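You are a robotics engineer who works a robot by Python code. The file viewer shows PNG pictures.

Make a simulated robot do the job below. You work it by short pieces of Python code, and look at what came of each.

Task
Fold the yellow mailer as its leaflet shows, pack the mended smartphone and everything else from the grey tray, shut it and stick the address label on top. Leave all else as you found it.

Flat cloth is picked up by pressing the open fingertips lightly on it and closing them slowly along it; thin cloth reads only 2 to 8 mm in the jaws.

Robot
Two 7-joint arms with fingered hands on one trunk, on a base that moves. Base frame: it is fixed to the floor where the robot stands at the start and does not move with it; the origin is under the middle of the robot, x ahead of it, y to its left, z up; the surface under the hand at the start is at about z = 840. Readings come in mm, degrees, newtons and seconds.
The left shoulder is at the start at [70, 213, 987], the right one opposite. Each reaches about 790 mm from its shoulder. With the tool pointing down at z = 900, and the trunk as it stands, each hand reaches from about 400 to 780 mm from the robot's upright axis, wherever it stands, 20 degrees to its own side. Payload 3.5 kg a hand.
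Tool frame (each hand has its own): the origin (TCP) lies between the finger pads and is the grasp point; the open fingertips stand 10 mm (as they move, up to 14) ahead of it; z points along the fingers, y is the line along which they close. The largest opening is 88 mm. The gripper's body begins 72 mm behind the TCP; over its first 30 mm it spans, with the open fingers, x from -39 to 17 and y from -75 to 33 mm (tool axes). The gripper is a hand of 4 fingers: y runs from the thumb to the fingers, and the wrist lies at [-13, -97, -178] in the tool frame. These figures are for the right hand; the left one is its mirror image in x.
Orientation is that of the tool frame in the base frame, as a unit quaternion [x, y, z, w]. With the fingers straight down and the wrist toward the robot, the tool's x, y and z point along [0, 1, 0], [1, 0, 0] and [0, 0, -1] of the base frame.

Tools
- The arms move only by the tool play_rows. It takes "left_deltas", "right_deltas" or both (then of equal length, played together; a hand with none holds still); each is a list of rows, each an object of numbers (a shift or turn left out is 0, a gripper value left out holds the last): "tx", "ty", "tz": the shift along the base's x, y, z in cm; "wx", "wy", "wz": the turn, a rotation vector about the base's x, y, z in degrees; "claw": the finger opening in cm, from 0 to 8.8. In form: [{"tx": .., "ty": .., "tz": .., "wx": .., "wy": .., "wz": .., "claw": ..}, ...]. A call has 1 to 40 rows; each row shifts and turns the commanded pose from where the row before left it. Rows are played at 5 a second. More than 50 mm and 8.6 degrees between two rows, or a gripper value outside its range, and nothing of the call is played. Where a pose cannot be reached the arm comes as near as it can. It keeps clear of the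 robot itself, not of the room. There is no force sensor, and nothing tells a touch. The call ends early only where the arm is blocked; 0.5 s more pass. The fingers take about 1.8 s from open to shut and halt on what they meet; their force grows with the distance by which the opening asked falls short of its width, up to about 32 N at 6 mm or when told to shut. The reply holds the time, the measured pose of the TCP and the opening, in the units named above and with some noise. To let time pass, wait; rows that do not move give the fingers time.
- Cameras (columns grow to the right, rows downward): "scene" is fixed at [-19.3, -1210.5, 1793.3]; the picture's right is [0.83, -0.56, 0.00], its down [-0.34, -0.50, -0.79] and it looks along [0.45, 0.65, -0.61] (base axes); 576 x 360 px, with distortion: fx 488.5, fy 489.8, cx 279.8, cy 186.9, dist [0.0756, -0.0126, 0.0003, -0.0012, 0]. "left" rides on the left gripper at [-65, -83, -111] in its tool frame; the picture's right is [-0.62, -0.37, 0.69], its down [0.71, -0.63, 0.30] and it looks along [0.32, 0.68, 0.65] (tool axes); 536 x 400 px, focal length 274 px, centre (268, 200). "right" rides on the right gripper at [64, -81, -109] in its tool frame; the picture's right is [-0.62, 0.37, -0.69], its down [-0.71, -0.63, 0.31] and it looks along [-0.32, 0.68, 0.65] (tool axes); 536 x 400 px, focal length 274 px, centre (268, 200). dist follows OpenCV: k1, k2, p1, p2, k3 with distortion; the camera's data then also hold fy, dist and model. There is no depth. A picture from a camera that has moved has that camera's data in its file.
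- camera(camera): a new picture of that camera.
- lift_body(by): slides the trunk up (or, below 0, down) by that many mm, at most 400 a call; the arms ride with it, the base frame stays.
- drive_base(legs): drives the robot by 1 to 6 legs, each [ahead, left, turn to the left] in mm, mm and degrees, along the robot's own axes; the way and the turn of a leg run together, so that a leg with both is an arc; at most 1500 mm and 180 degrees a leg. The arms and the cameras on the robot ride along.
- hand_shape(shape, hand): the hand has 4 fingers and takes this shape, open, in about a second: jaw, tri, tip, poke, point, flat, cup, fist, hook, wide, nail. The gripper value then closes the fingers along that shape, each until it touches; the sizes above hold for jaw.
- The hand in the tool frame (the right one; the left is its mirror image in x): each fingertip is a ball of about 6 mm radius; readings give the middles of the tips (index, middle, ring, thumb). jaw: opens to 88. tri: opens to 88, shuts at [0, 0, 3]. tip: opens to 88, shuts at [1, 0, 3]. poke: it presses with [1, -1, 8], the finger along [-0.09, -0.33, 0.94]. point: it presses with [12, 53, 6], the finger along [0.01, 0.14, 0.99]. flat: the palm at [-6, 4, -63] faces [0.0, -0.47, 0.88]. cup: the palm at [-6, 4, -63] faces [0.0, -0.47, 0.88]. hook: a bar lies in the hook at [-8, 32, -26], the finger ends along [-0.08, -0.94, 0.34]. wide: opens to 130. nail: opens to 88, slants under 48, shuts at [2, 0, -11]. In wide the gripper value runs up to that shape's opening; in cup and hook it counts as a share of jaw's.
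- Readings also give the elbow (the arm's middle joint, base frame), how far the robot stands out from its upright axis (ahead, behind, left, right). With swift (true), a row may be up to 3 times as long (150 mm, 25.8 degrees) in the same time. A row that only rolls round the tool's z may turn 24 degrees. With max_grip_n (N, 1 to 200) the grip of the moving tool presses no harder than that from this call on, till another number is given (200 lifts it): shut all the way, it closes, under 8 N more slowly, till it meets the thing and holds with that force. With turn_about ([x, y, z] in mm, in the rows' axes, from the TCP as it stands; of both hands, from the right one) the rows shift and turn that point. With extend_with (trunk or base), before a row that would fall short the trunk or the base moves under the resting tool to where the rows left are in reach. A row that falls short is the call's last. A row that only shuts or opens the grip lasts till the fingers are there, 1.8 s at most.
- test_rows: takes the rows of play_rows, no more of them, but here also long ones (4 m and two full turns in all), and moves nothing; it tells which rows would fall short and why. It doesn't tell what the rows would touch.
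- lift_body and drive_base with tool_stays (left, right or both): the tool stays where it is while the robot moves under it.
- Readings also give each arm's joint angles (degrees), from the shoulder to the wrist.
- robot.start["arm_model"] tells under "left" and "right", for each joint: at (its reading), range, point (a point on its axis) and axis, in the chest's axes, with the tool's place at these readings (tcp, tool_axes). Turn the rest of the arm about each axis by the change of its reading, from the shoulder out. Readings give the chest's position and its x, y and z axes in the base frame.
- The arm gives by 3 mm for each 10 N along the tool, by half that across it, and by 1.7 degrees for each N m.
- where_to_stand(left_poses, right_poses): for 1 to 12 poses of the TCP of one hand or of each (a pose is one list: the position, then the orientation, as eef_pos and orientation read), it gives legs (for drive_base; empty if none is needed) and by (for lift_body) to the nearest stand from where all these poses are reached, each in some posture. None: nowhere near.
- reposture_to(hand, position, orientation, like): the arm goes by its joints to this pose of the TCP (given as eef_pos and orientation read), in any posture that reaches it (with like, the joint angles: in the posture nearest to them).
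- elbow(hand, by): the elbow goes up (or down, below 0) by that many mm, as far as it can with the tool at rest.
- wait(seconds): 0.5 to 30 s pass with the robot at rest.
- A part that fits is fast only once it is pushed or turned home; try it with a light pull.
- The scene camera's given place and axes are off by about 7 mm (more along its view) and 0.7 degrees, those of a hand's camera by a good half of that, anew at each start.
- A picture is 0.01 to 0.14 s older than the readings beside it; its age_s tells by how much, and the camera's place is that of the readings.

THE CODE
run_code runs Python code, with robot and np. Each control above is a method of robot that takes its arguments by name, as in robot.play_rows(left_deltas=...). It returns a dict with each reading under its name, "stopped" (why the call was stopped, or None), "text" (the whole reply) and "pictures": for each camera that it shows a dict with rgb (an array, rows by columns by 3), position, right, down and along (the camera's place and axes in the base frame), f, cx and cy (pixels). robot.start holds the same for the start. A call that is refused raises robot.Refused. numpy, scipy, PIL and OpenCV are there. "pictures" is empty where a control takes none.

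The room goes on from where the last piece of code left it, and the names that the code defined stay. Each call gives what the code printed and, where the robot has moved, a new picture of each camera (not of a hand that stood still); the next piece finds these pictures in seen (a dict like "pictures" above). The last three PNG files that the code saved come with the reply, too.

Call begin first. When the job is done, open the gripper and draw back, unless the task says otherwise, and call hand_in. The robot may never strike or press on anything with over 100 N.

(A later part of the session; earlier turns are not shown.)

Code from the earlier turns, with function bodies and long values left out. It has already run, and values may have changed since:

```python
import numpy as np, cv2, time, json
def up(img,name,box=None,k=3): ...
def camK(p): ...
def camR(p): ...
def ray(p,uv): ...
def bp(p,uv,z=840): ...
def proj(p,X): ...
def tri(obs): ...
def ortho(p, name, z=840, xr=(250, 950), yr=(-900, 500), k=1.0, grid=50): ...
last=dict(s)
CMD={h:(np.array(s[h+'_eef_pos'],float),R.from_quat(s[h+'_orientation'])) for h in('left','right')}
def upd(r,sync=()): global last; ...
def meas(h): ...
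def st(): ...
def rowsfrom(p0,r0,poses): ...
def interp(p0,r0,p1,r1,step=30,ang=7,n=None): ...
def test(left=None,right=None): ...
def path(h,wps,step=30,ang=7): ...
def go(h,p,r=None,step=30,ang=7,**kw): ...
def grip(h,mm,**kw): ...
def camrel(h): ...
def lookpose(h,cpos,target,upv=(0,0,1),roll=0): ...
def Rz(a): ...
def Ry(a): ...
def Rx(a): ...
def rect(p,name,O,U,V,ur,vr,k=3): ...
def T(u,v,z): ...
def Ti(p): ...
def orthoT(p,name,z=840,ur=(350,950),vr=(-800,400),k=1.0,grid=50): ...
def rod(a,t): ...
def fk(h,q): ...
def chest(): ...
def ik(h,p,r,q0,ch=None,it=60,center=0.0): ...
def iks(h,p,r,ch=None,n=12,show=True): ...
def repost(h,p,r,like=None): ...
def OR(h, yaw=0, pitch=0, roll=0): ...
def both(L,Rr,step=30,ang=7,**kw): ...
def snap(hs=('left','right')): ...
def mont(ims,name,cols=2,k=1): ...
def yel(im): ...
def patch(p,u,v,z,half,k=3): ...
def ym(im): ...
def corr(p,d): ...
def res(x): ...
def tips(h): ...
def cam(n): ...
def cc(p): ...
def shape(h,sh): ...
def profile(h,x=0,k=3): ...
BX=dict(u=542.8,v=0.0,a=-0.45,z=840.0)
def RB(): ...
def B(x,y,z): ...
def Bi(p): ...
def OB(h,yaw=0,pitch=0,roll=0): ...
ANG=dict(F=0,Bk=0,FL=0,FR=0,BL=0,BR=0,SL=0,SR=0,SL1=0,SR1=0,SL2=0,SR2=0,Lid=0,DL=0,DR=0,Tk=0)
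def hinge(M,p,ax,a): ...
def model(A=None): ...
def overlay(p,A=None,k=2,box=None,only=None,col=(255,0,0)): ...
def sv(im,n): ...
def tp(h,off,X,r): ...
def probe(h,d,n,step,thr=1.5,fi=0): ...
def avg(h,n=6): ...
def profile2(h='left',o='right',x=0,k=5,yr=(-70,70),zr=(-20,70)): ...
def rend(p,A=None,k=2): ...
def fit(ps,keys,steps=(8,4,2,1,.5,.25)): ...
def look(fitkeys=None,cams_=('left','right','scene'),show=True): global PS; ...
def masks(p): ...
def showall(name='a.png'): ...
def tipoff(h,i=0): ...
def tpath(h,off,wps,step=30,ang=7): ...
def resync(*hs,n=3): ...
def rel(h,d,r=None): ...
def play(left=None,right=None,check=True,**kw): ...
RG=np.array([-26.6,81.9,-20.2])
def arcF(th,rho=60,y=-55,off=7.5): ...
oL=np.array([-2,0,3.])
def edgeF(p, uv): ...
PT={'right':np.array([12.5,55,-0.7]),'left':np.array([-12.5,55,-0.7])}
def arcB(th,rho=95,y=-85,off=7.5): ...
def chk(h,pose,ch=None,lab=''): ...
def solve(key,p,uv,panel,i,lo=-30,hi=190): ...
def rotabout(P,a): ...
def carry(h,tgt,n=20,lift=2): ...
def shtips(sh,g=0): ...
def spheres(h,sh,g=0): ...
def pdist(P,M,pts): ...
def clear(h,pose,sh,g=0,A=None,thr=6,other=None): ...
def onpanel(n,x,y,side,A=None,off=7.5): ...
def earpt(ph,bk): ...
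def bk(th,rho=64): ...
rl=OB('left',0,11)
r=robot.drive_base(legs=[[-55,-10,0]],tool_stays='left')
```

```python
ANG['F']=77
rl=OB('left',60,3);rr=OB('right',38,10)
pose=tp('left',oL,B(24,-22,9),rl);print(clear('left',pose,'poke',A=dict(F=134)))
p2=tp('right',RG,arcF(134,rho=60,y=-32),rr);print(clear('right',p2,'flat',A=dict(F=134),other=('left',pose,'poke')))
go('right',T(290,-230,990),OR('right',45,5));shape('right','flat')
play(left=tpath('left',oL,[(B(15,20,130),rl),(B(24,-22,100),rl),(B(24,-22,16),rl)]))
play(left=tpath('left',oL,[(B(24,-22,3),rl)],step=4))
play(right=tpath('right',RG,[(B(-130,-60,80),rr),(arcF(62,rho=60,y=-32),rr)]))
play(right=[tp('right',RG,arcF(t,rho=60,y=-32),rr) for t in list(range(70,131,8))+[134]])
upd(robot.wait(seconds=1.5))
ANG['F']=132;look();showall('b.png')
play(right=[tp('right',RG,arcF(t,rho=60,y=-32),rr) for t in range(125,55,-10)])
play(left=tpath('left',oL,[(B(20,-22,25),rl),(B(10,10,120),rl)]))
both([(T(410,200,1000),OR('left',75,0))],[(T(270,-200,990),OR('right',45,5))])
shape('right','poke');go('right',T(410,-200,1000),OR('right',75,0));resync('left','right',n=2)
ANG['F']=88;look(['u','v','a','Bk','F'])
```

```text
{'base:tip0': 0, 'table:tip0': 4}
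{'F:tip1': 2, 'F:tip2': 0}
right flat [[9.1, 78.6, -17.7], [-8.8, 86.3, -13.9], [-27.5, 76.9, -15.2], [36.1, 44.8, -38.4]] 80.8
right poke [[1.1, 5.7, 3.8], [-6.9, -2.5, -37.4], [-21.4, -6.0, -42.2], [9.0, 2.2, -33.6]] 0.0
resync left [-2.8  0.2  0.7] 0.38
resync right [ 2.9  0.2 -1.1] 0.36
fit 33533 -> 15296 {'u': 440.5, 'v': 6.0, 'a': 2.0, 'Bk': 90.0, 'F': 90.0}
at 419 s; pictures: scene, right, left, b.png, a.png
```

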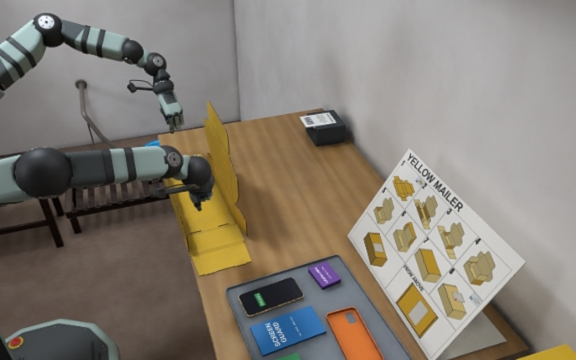

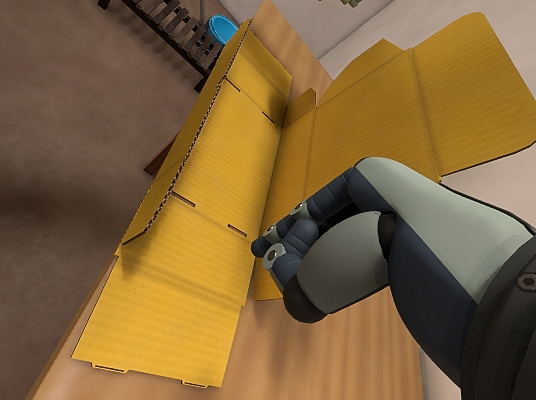

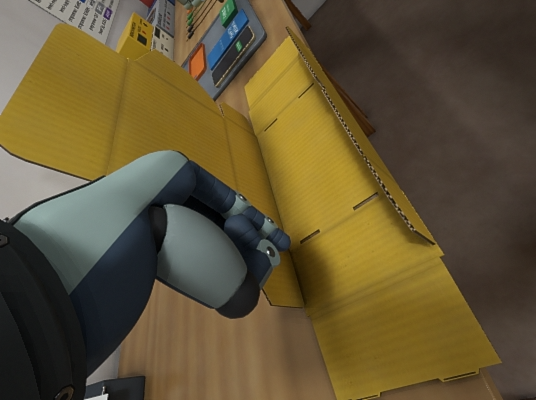

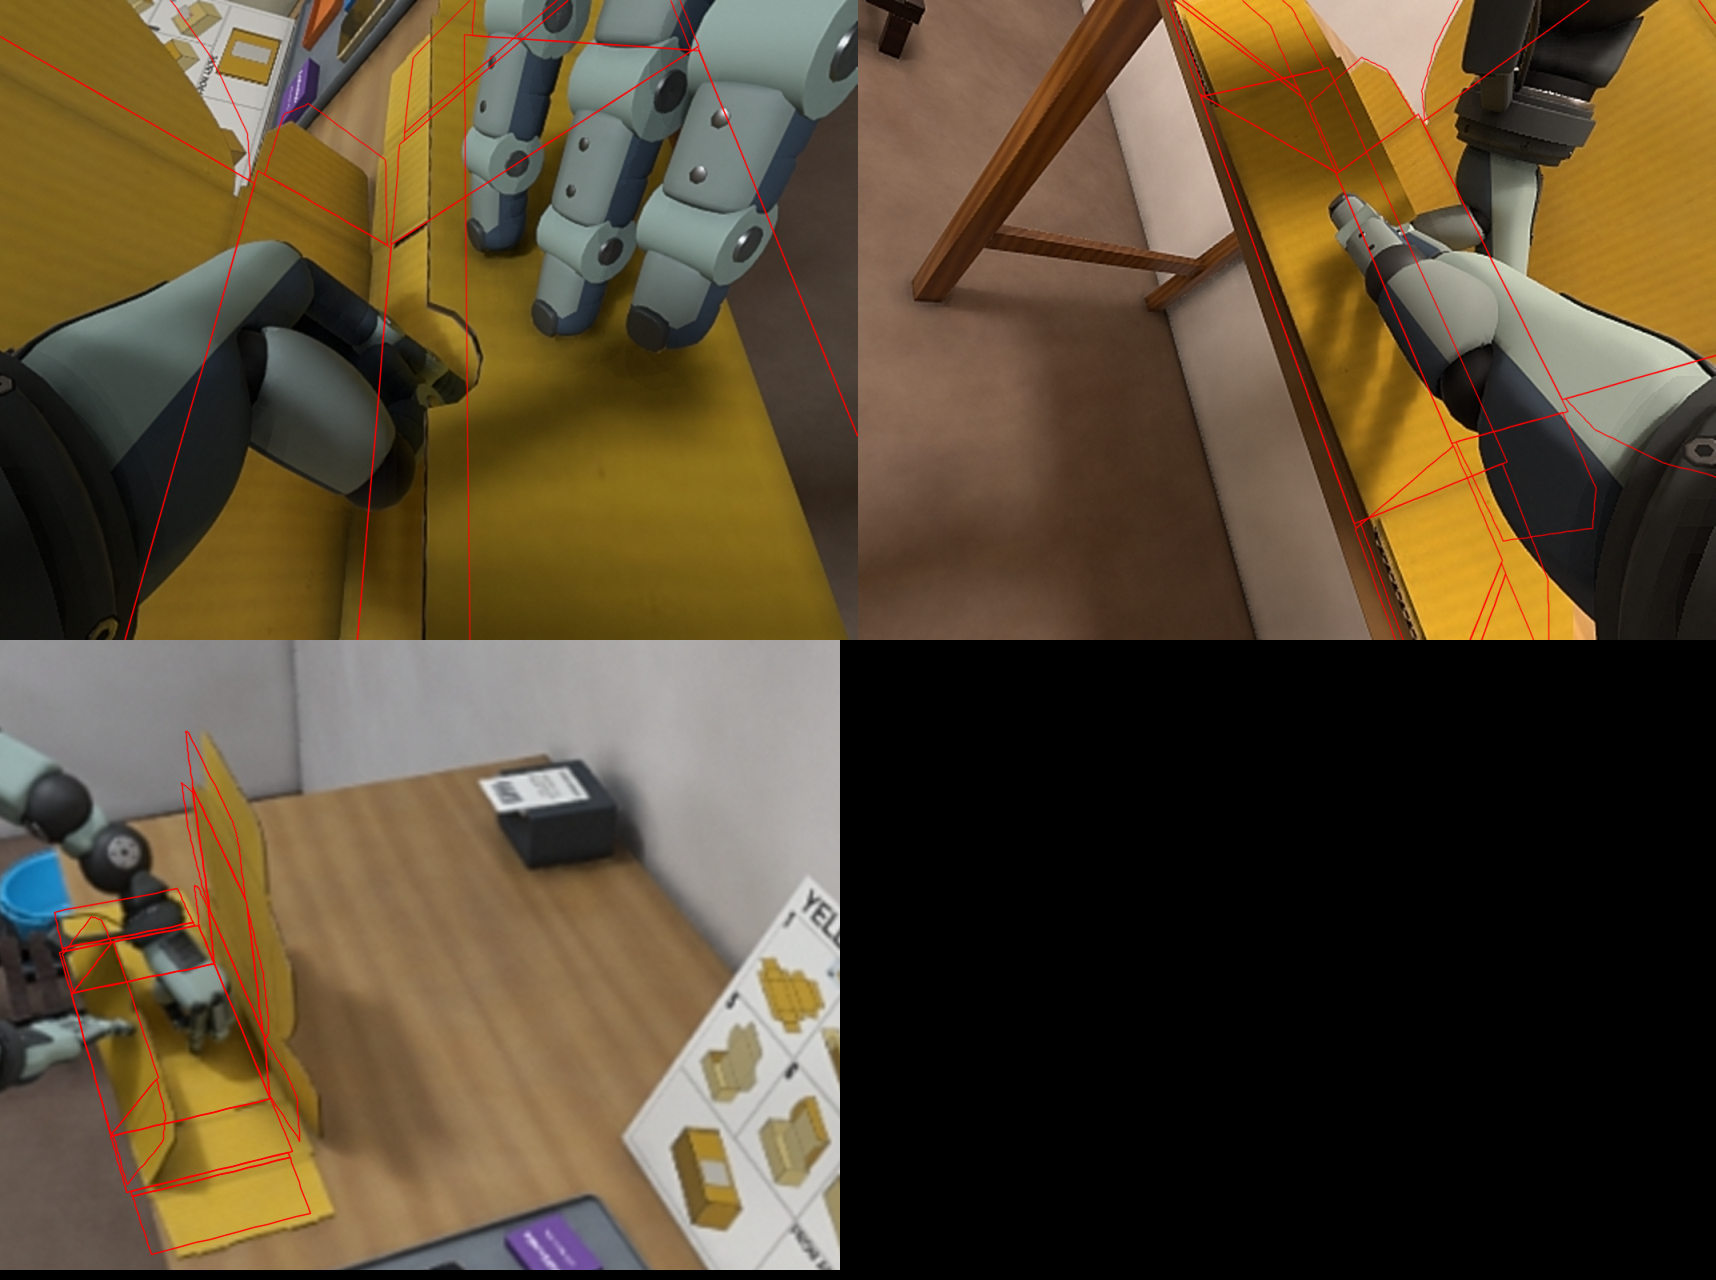

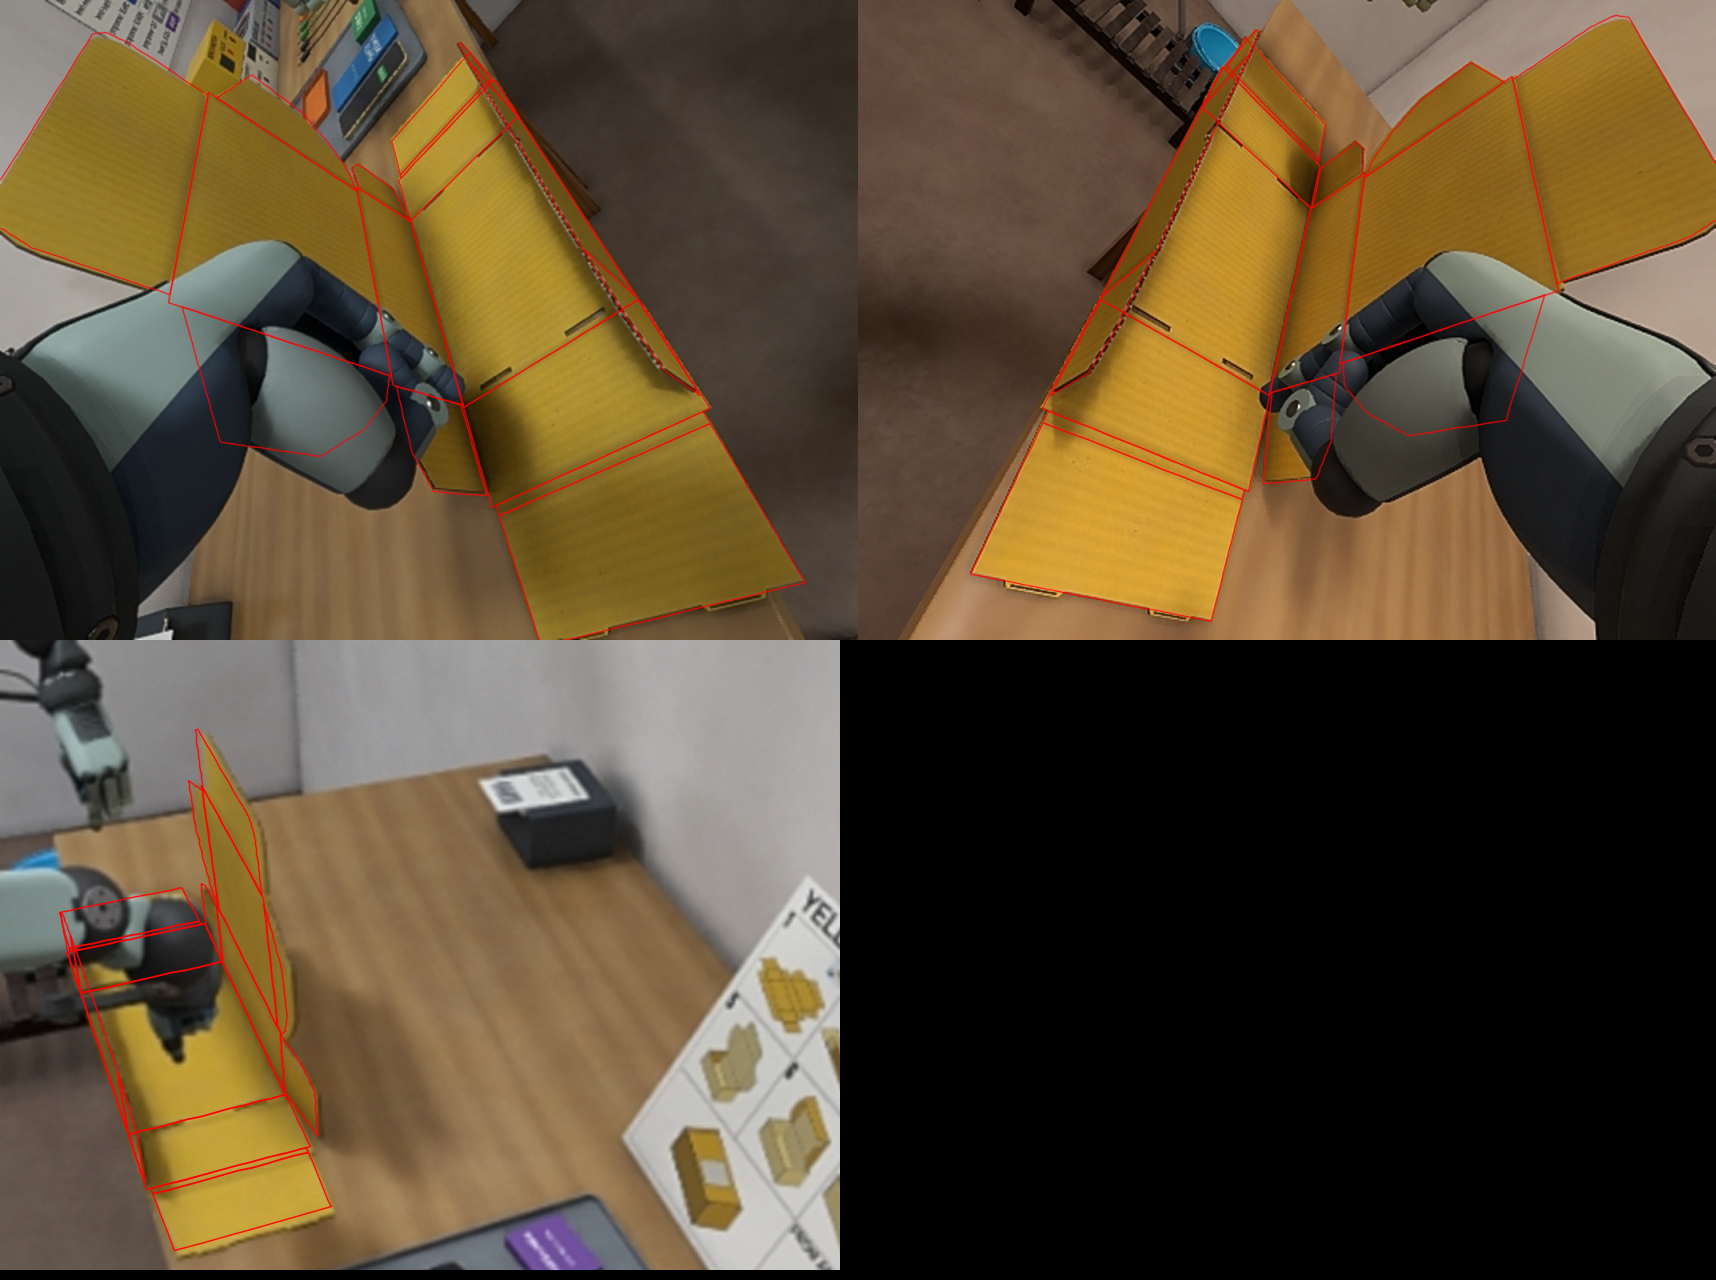

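```python
def earpath(h,ear,phs,z=13,d=61):
    g=1 if h=='left' else -1;out=[]
    for ph in phs:
        s_=z-2.0
        x=(-77.2-s_) if ear[0]=='F' else (77.2+s_)
        X=onpanel(ear,x,g*(116+d),-1,{ear:ph},off=7.5)
        yaw=np.interp(ph,[-20,45,90,140],[88,85,70,55]) if ear[0]=='B' else np.interp(ph,[-20,45,90,140],[72,80,88,95])
        out.append(tp(h,PT[h],X,OB(h,yaw,22)))
    return out
holdL=(B(0,25,11.5),OB('left',85,1))
print(clear('left',holdL,'jaw',88));chk('left',holdL)
for ear,A0 in(('BR',{}),('FR',dict(BR=88))):
    for ph in(-20,0,30,60,90,115,135):
        q=earpath('right',ear,[ph])[0];print(ear,ph,clear('right',q,'point',A={**A0,ear:max(ph,ANG[ear])},other=('left',holdL,'jaw',88)))
    chk('right',earpath('right',ear,[-20])[0]);chk('right',q)
```

```text
{'base:tip0': 0, 'base:tip1': 0, 'base:tip2': 3, 'base:tip3': -1, 'table:tip0': 4, 'table:tip1': 4, 'table:tip3': 3}
 left [([95, 0, 15, 43, -32, -42, -59], 23, [199, 210, 1163])]
BR -20 {}
BR 0 {'BR:f0': 0, 'BR:tip0': 0}
BR 30 {'BR:f0': 3, 'BR:tip0': 1, 'SR:tip0': 4}
BR 60 {'BR:f0': 4, 'BR:tip0': 1, 'SR:tip0': 4}
BR 90 {'base:tip0': 5, 'BR:f0': 4, 'BR:tip0': 1, 'SR:tip0': 4}
BR 115 {'base:tip0': 4, 'BR:f0': 4, 'BR:tip0': 1}
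BR 135 {'base:tip0': 4, 'BR:f0': 4, 'BR:tip0': 0}
 right []
 right [([92, 24, 25, 62, -35, -18, -69], 47, [178, -320, 1148])]
FR -20 {}
FR 0 {'FR:f0': 0, 'FR:tip0': 1}
FR 30 {'FR:f0': 2, 'FR:tip0': 1, 'SR:tip0': 4}
FR 60 {'FR:f0': 4, 'FR:tip0': 0, 'SR:tip0': 4}
FR 90 {'base:tip0': 5, 'FR:f0': 4, 'FR:tip0': 1, 'SR:tip0': 4}
FR 115 {'base:tip0': 4, 'FR:f0': 4, 'FR:tip0': 1}
FR 135 {'base:tip0': 4, 'FR:f0': 4, 'FR:tip0': 0, 'BR:palm': 3, 'BR:f1': 0, 'BR:f2': -6}
 right [([100, 41, 14, 77, -44, -35, -88], 40, [131, -400, 1176])]
 right []
at 419 s; pictures: none, as the robot has not moved
```

```python
both([(T(330,260,1020),OR('left',70,0))],[(T(330,-280,1020),OR('right',70,0))])
r=robot.drive_base(legs=[[105,0,0]]); upd(r,('left','right'))
shape('left','jaw');shape('right','point');grip('left',88,max_grip_n=200);resync('left','right',n=2)
both([(B(-10,150,150),OB('left',85,1))],[(B(0,-260,150),OB('right',80,5))])
look(['u','v','a','Bk','F'],show=False)
play(left=path('left',[(B(0,25,130),OB('left',85,1)),(B(0,25,22),OB('left',85,1))]))
go('left',B(0,25,6.5),step=4);print(np.round([Bi(t) for t in tips('left')],1),meas('left')[0]-CMD['left'][0])
q=earpath('right','BR',[-24])[0]
play(right=path('right',[(q[0]+RB().apply([0,-60,60]),q[1]),(q[0]+RB().apply([0,-40,5]),q[1]),q],step=20))
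look(['u','v','a']);print(np.round([Bi(t) for t in tips('right')],1));st()
```

```text
left jaw [[-5.1, 47.1, 3.1], [9.8, 42.5, 3.7], [23.2, 41.9, 2.4], [-0.8, -47.6, 2.0]] 82.0
right point [[11.6, 54.5, 0.2], [-7.1, -5.6, -43.1], [-20.9, -7.2, -49.2], [16.3, 28.2, -22.8]] 0.0
resync left [ 1.9 -0.5 -1.2] 0.0
resync right [0.6 1.  0. ] 0.18
fit 16561 -> 15587 {'u': 441.0, 'v': 4.5, 'a': 2.1, 'Bk': 90.0, 'F': 154.0}
[[ -3.1 -23.    8.1]
 [ 11.6 -24.8   8.7]
 [ 25.7 -24.4  11.3]
 [ -7.1  73.9   8.4]] [-2.119228   -1.27649718  3.8       ]
Traceback (most recent call last):
  File "code71", line 10, in <module>
    play(right=path('right',[(q[0]+RB().apply([0,-60,60]),q[1]),(q[0]+RB().apply([0,-40,5]),q[1]),q],step=20))
    ~~~~^^^^^^^^^^^^^^^^^^^^^^^^^^^^^^^^^^^^^^^^^^^^^^^^^^^^^^^^^^^^^^^^^^^^^^^^^^^^^^^^^^^^^^^^^^^^^^^^^^^^^^
  File "code31", line 12, in play
    raise RuntimeError('NOT PLAYED: '+t)
RuntimeError: NOT PLAYED: right hand would fall short: row 7, 8, 10 (row 7: the arm is stretched; short by 17.0 mm and 2.0 degrees; no clear posture reaches the last pose from here; it does with the base 100.0 mm ahead and 0.0 to the left; it does with the tool turned by [-26.0, -14.0, -8.0] degrees about the base axes; with extend_with the robot looks for a place from which the rows are in reach)
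right fingertips at the last pose, as now bent (base frame): [[498.0, -301.0, 851.0], [498.0, -376.0, 873.0], [509.0, -383.0, 876.0], [485.0, -332.0, 862.0]]
at 433 s; pictures: scene, right, left
```

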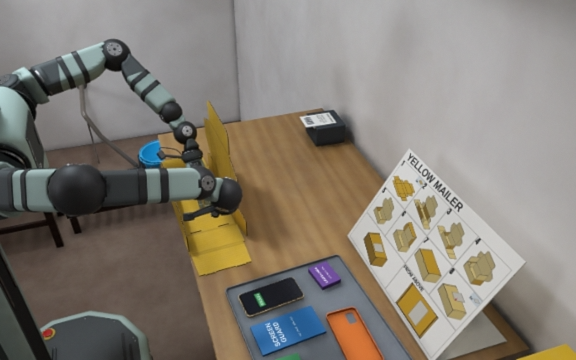

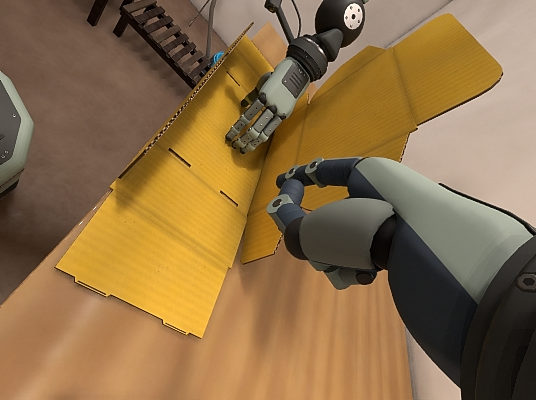

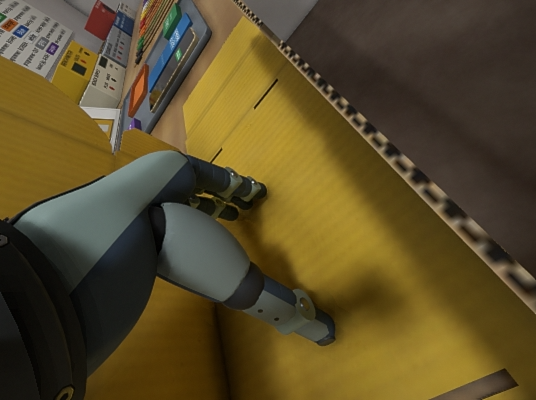

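```python
ANG['F']=89
go('left',B(0,25,20))
go('right',CMD['right'][0]+RB().apply([-50,0,50]))
r=robot.drive_base(legs=[[55,0,0]],tool_stays='left'); upd(r,('right',))
go('left',B(0,25,80))
r=robot.lift_body(by=-50); upd(r,('left','right'));resync('left','right',n=2)
look(['u','v','a'],show=False)
go('left',B(0,25,20),OB('left',85,1));go('left',B(0,25,6.5),step=4)
q=earpath('right','BR',[-22])[0]
play(right=path('right',[(q[0]+RB().apply([0,-45,60]),q[1]),(q[0]+RB().apply([0,-35,5]),q[1]),q],step=20))
look(['u','v','a']);print(np.round([Bi(t) for t in tips('right')],1));st()
```

```text
resync left [ 0.2 -0.1 -0.4] 0.0
resync right [ 0.4 -0.4 -0.1] 0.0
fit 26212 -> 19501 {'u': 445.5, 'v': 5.2, 'a': 1.0}
fit 26229 -> 21246 {'u': 443.8, 'v': 6.5, 'a': 1.5}
[[ 111.1 -174.    11.1]
 [ 126.  -246.3   33.7]
 [ 139.1 -251.4   36.9]
 [ 105.7 -207.4   22.6]]
left [438.8 -88.  850.4] err [ 1.1 -2.   3.4] 0.6 gap 76.9 jaw q [115.0, 24.2, 42.3, 104.6, 9.5, -15.9, -88.4] elb [397.1, 226.5, 1213.3]
right [ 494.3 -353.7  831.9] err [ 1.9 -0.6 -0.3] 0.2 gap 0.0 point q [87.8, 37.0, 53.4, 48.2, -1.1, -70.8, -111.2] elb [207.7, -436.2, 1090.0]
t 446.5 base [-7.5, 5.1, -15.1] chest [-6.4, 5.1, 1116.9]
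at 447 s; pictures: scene, right, left, a.png
```

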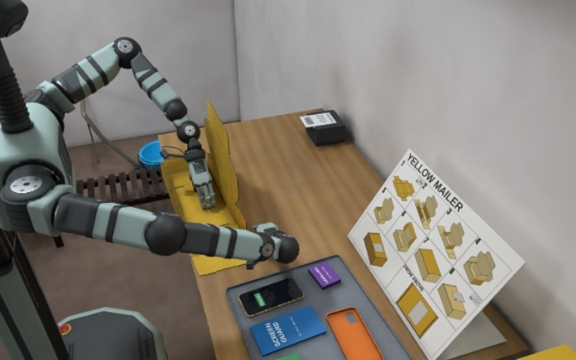

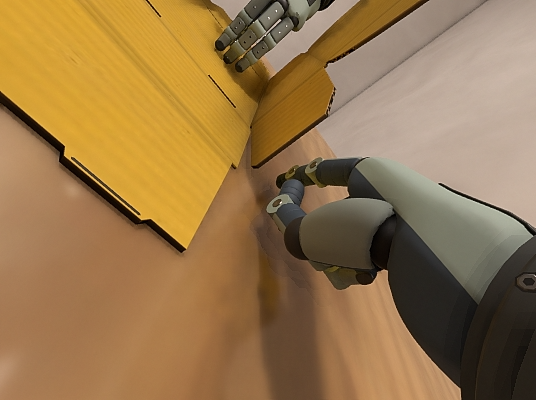

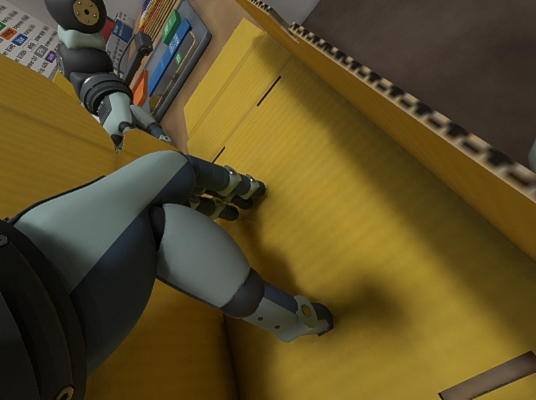

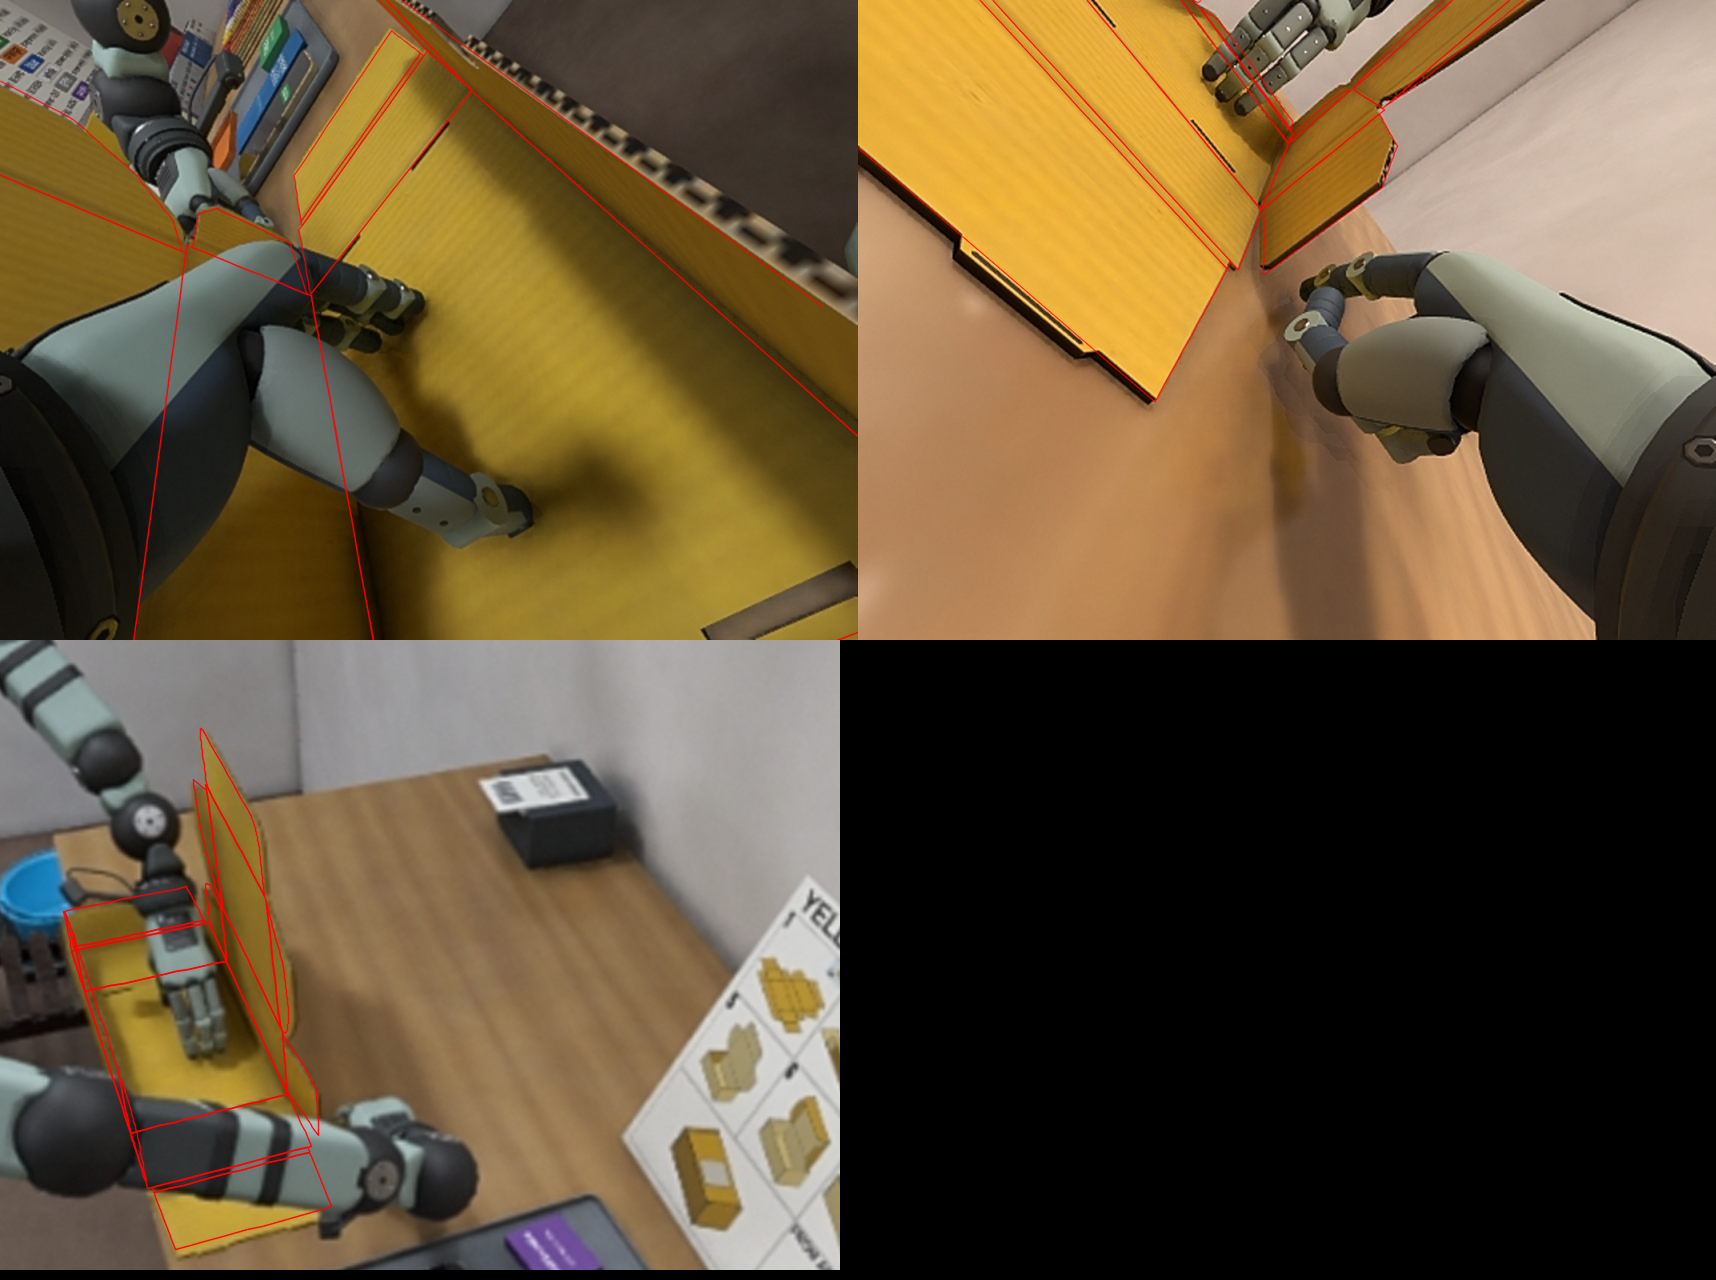

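```python
play(right=earpath('right','BR',range(-14,91,8),z=15))
ANG['BR']=90;look(['u','v','a']);print(np.round([Bi(t) for t in tips('right')],1));st()
```

```text
fit 29697 -> 27460 {'u': 445.0, 'v': 2.8, 'a': 1.3}
[[  15.7 -123.5   12.9]
 [   9.1 -196.2   36.3]
 [  20.2 -204.9   39.4]
 [   1.2 -153.    25.2]]
left [438.9 -88.  850.2] err [ 1.2 -2.   3.2] 0.4 gap 76.8 jaw q [115.5, 24.2, 42.4, 104.7, 9.9, -16.3, -88.0] elb [393.5, 226.4, 1211.5]
right [ 398.8 -282.2  834.5] err [-0.9 -0.6  0.3] 0.4 gap 80.6 point q [102.6, 62.1, 46.3, 104.9, 3.4, -25.4, -109.5] elb [92.5, -502.3, 1126.8]
t 451.9 base [-7.5, 5.1, -15.1] chest [-6.2, 3.2, 1113.8]
at 452 s; pictures: scene, right, a.png
```

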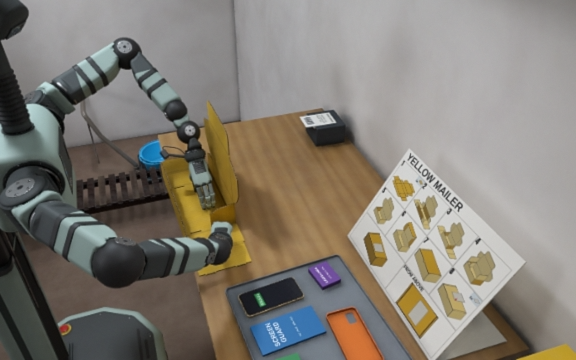

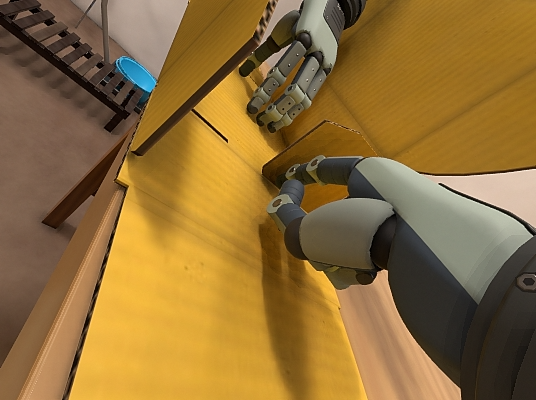

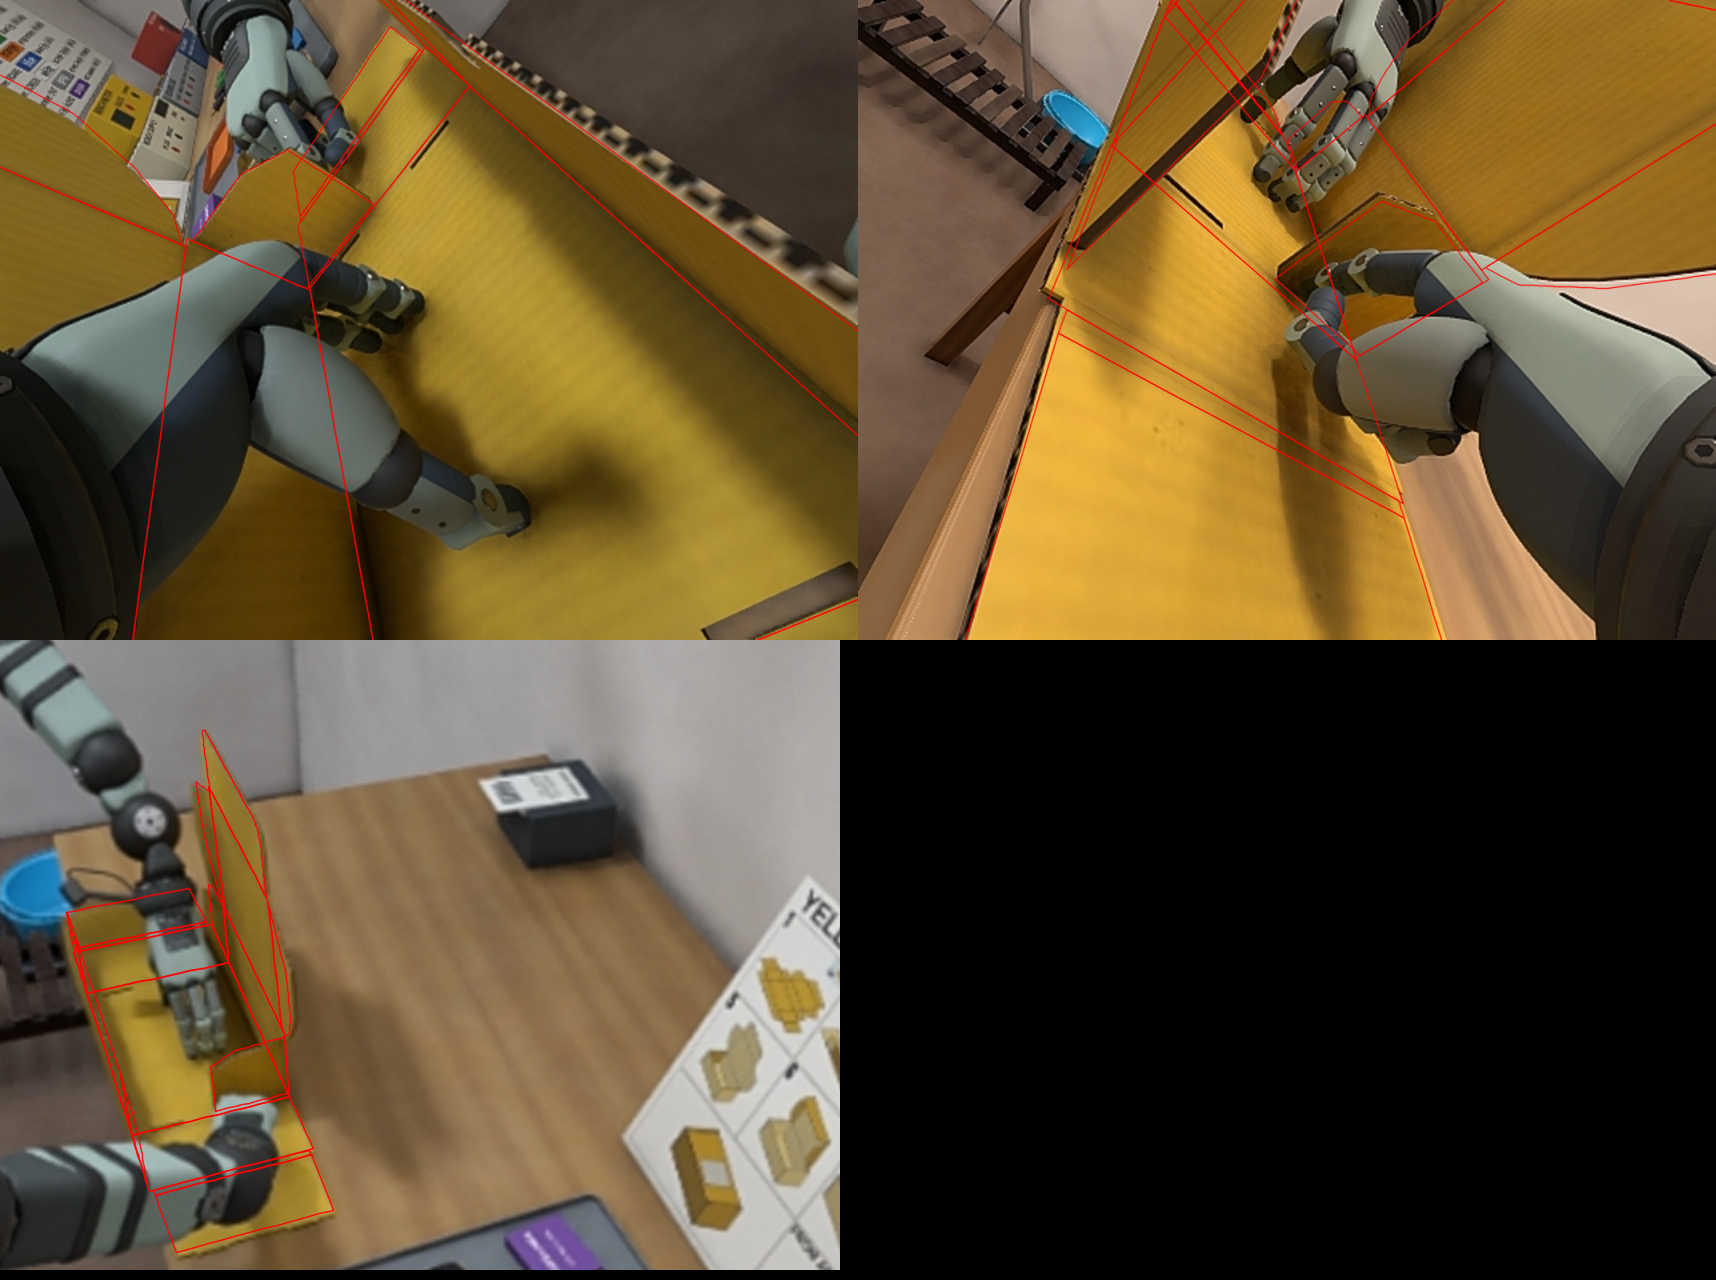

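```python
play(right=earpath('right','BR',list(range(96,130,7))+[131],z=15))
upd(robot.wait(seconds=1))
ANG['BR']=130;look();showall('b.png')
play(right=earpath('right','BR',range(122,55,-9),z=15))
play(right=path('right',[rel('right',[0,-60,25])]))
ANG['BR']=86;look(['u','v','a','Bk','BR']);print(np.round([Bi(t) for t in tips('right')],1))
```

```text
fit 24881 -> 21035 {'u': 445.0, 'v': 5.8, 'a': 1.9, 'Bk': 88.0, 'BR': 96.0}
[[  25.  -219.9   39.6]
 [  31.6 -293.6   61.9]
 [  43.9 -300.4   65. ]
 [  16.7 -252.2   51. ]]
at 462 s; pictures: scene, right, b.png, a.png
```

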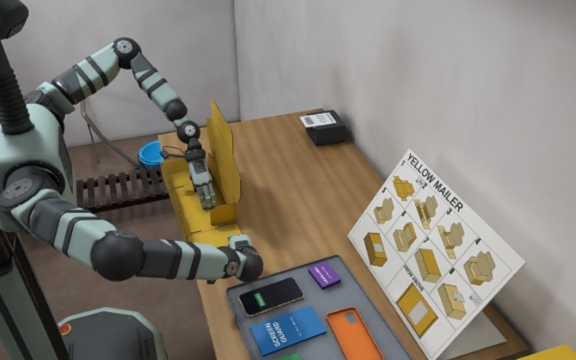

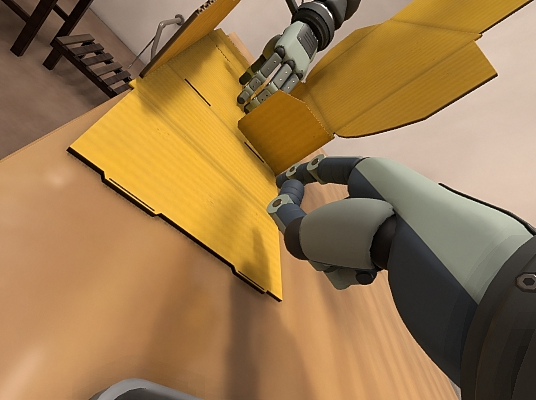

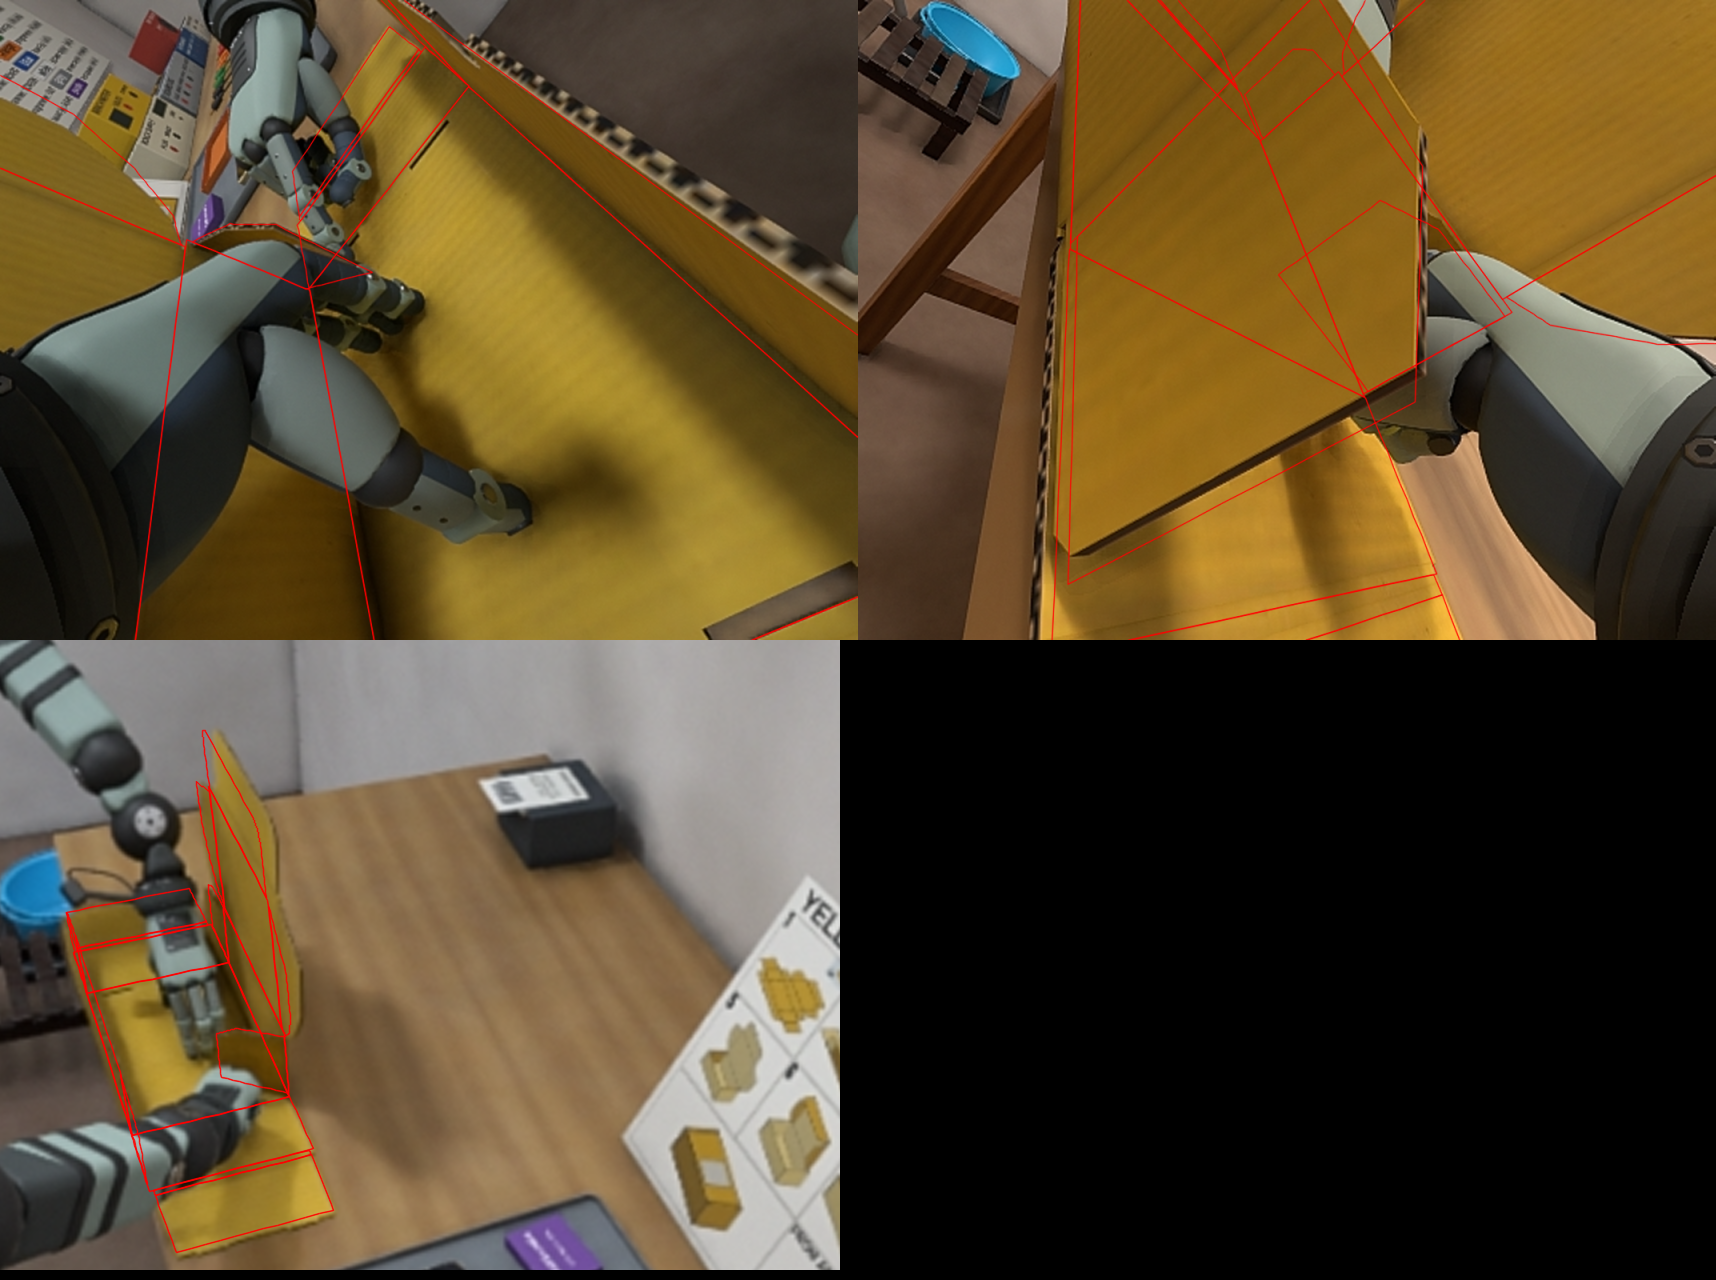

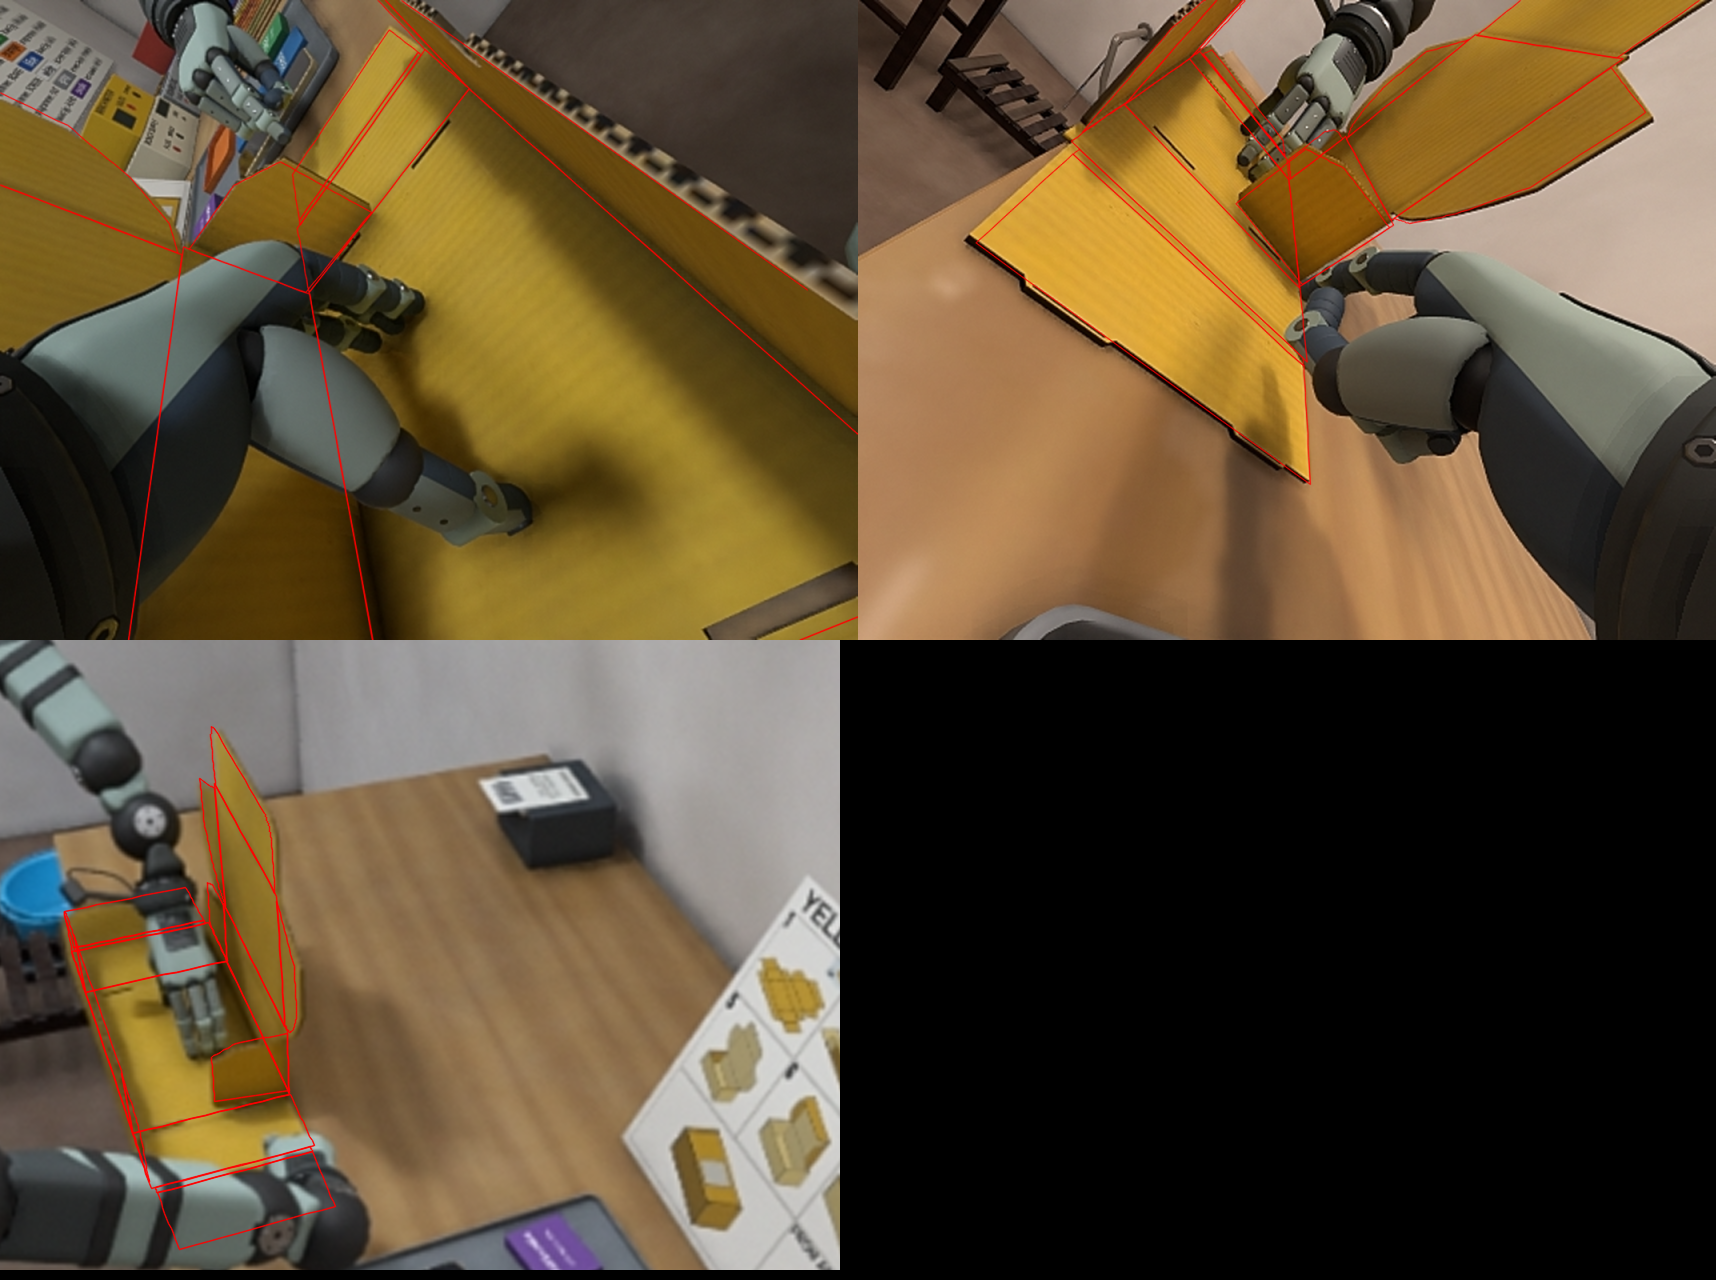

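```python
print(BX, ANG)
st()
```

```text
{'u': 445.0, 'v': 5.75, 'a': 1.875, 'z': 840.5} {'F': 89, 'Bk': 88.0, 'FL': 0, 'FR': 0, 'BL': 0, 'BR': 96.0, 'SL': 0, 'SR': 0, 'SL1': 0, 'SR1': 0, 'SL2': 0, 'SR2': 0, 'Lid': 1.5, 'DL': 0, 'DR': 5, 'Tk': 0}
left [439.  -88.1 851.1] err [ 1.3 -2.1  4.1] 0.4 gap 77.0 jaw q [115.4, 24.3, 42.4, 104.7, 9.8, -16.1, -88.0] elb [392.8, 224.5, 1212.5]
right [ 397.2 -378.7  860.2] err [-1.9 -0.1  1. ] 0.6 gap 80.8 point q [107.6, 60.8, 41.8, 83.9, 6.7, -55.2, -116.4] elb [96.2, -500.7, 1139.7]
t 461.9 base [-7.4, 5.1, -15.1] chest [-7.8, 5.1, 1114.2]
at 462 s; pictures: none, as the robot has not moved
```

```python
look()
```

```text
at 464 s; pictures: a.png
```

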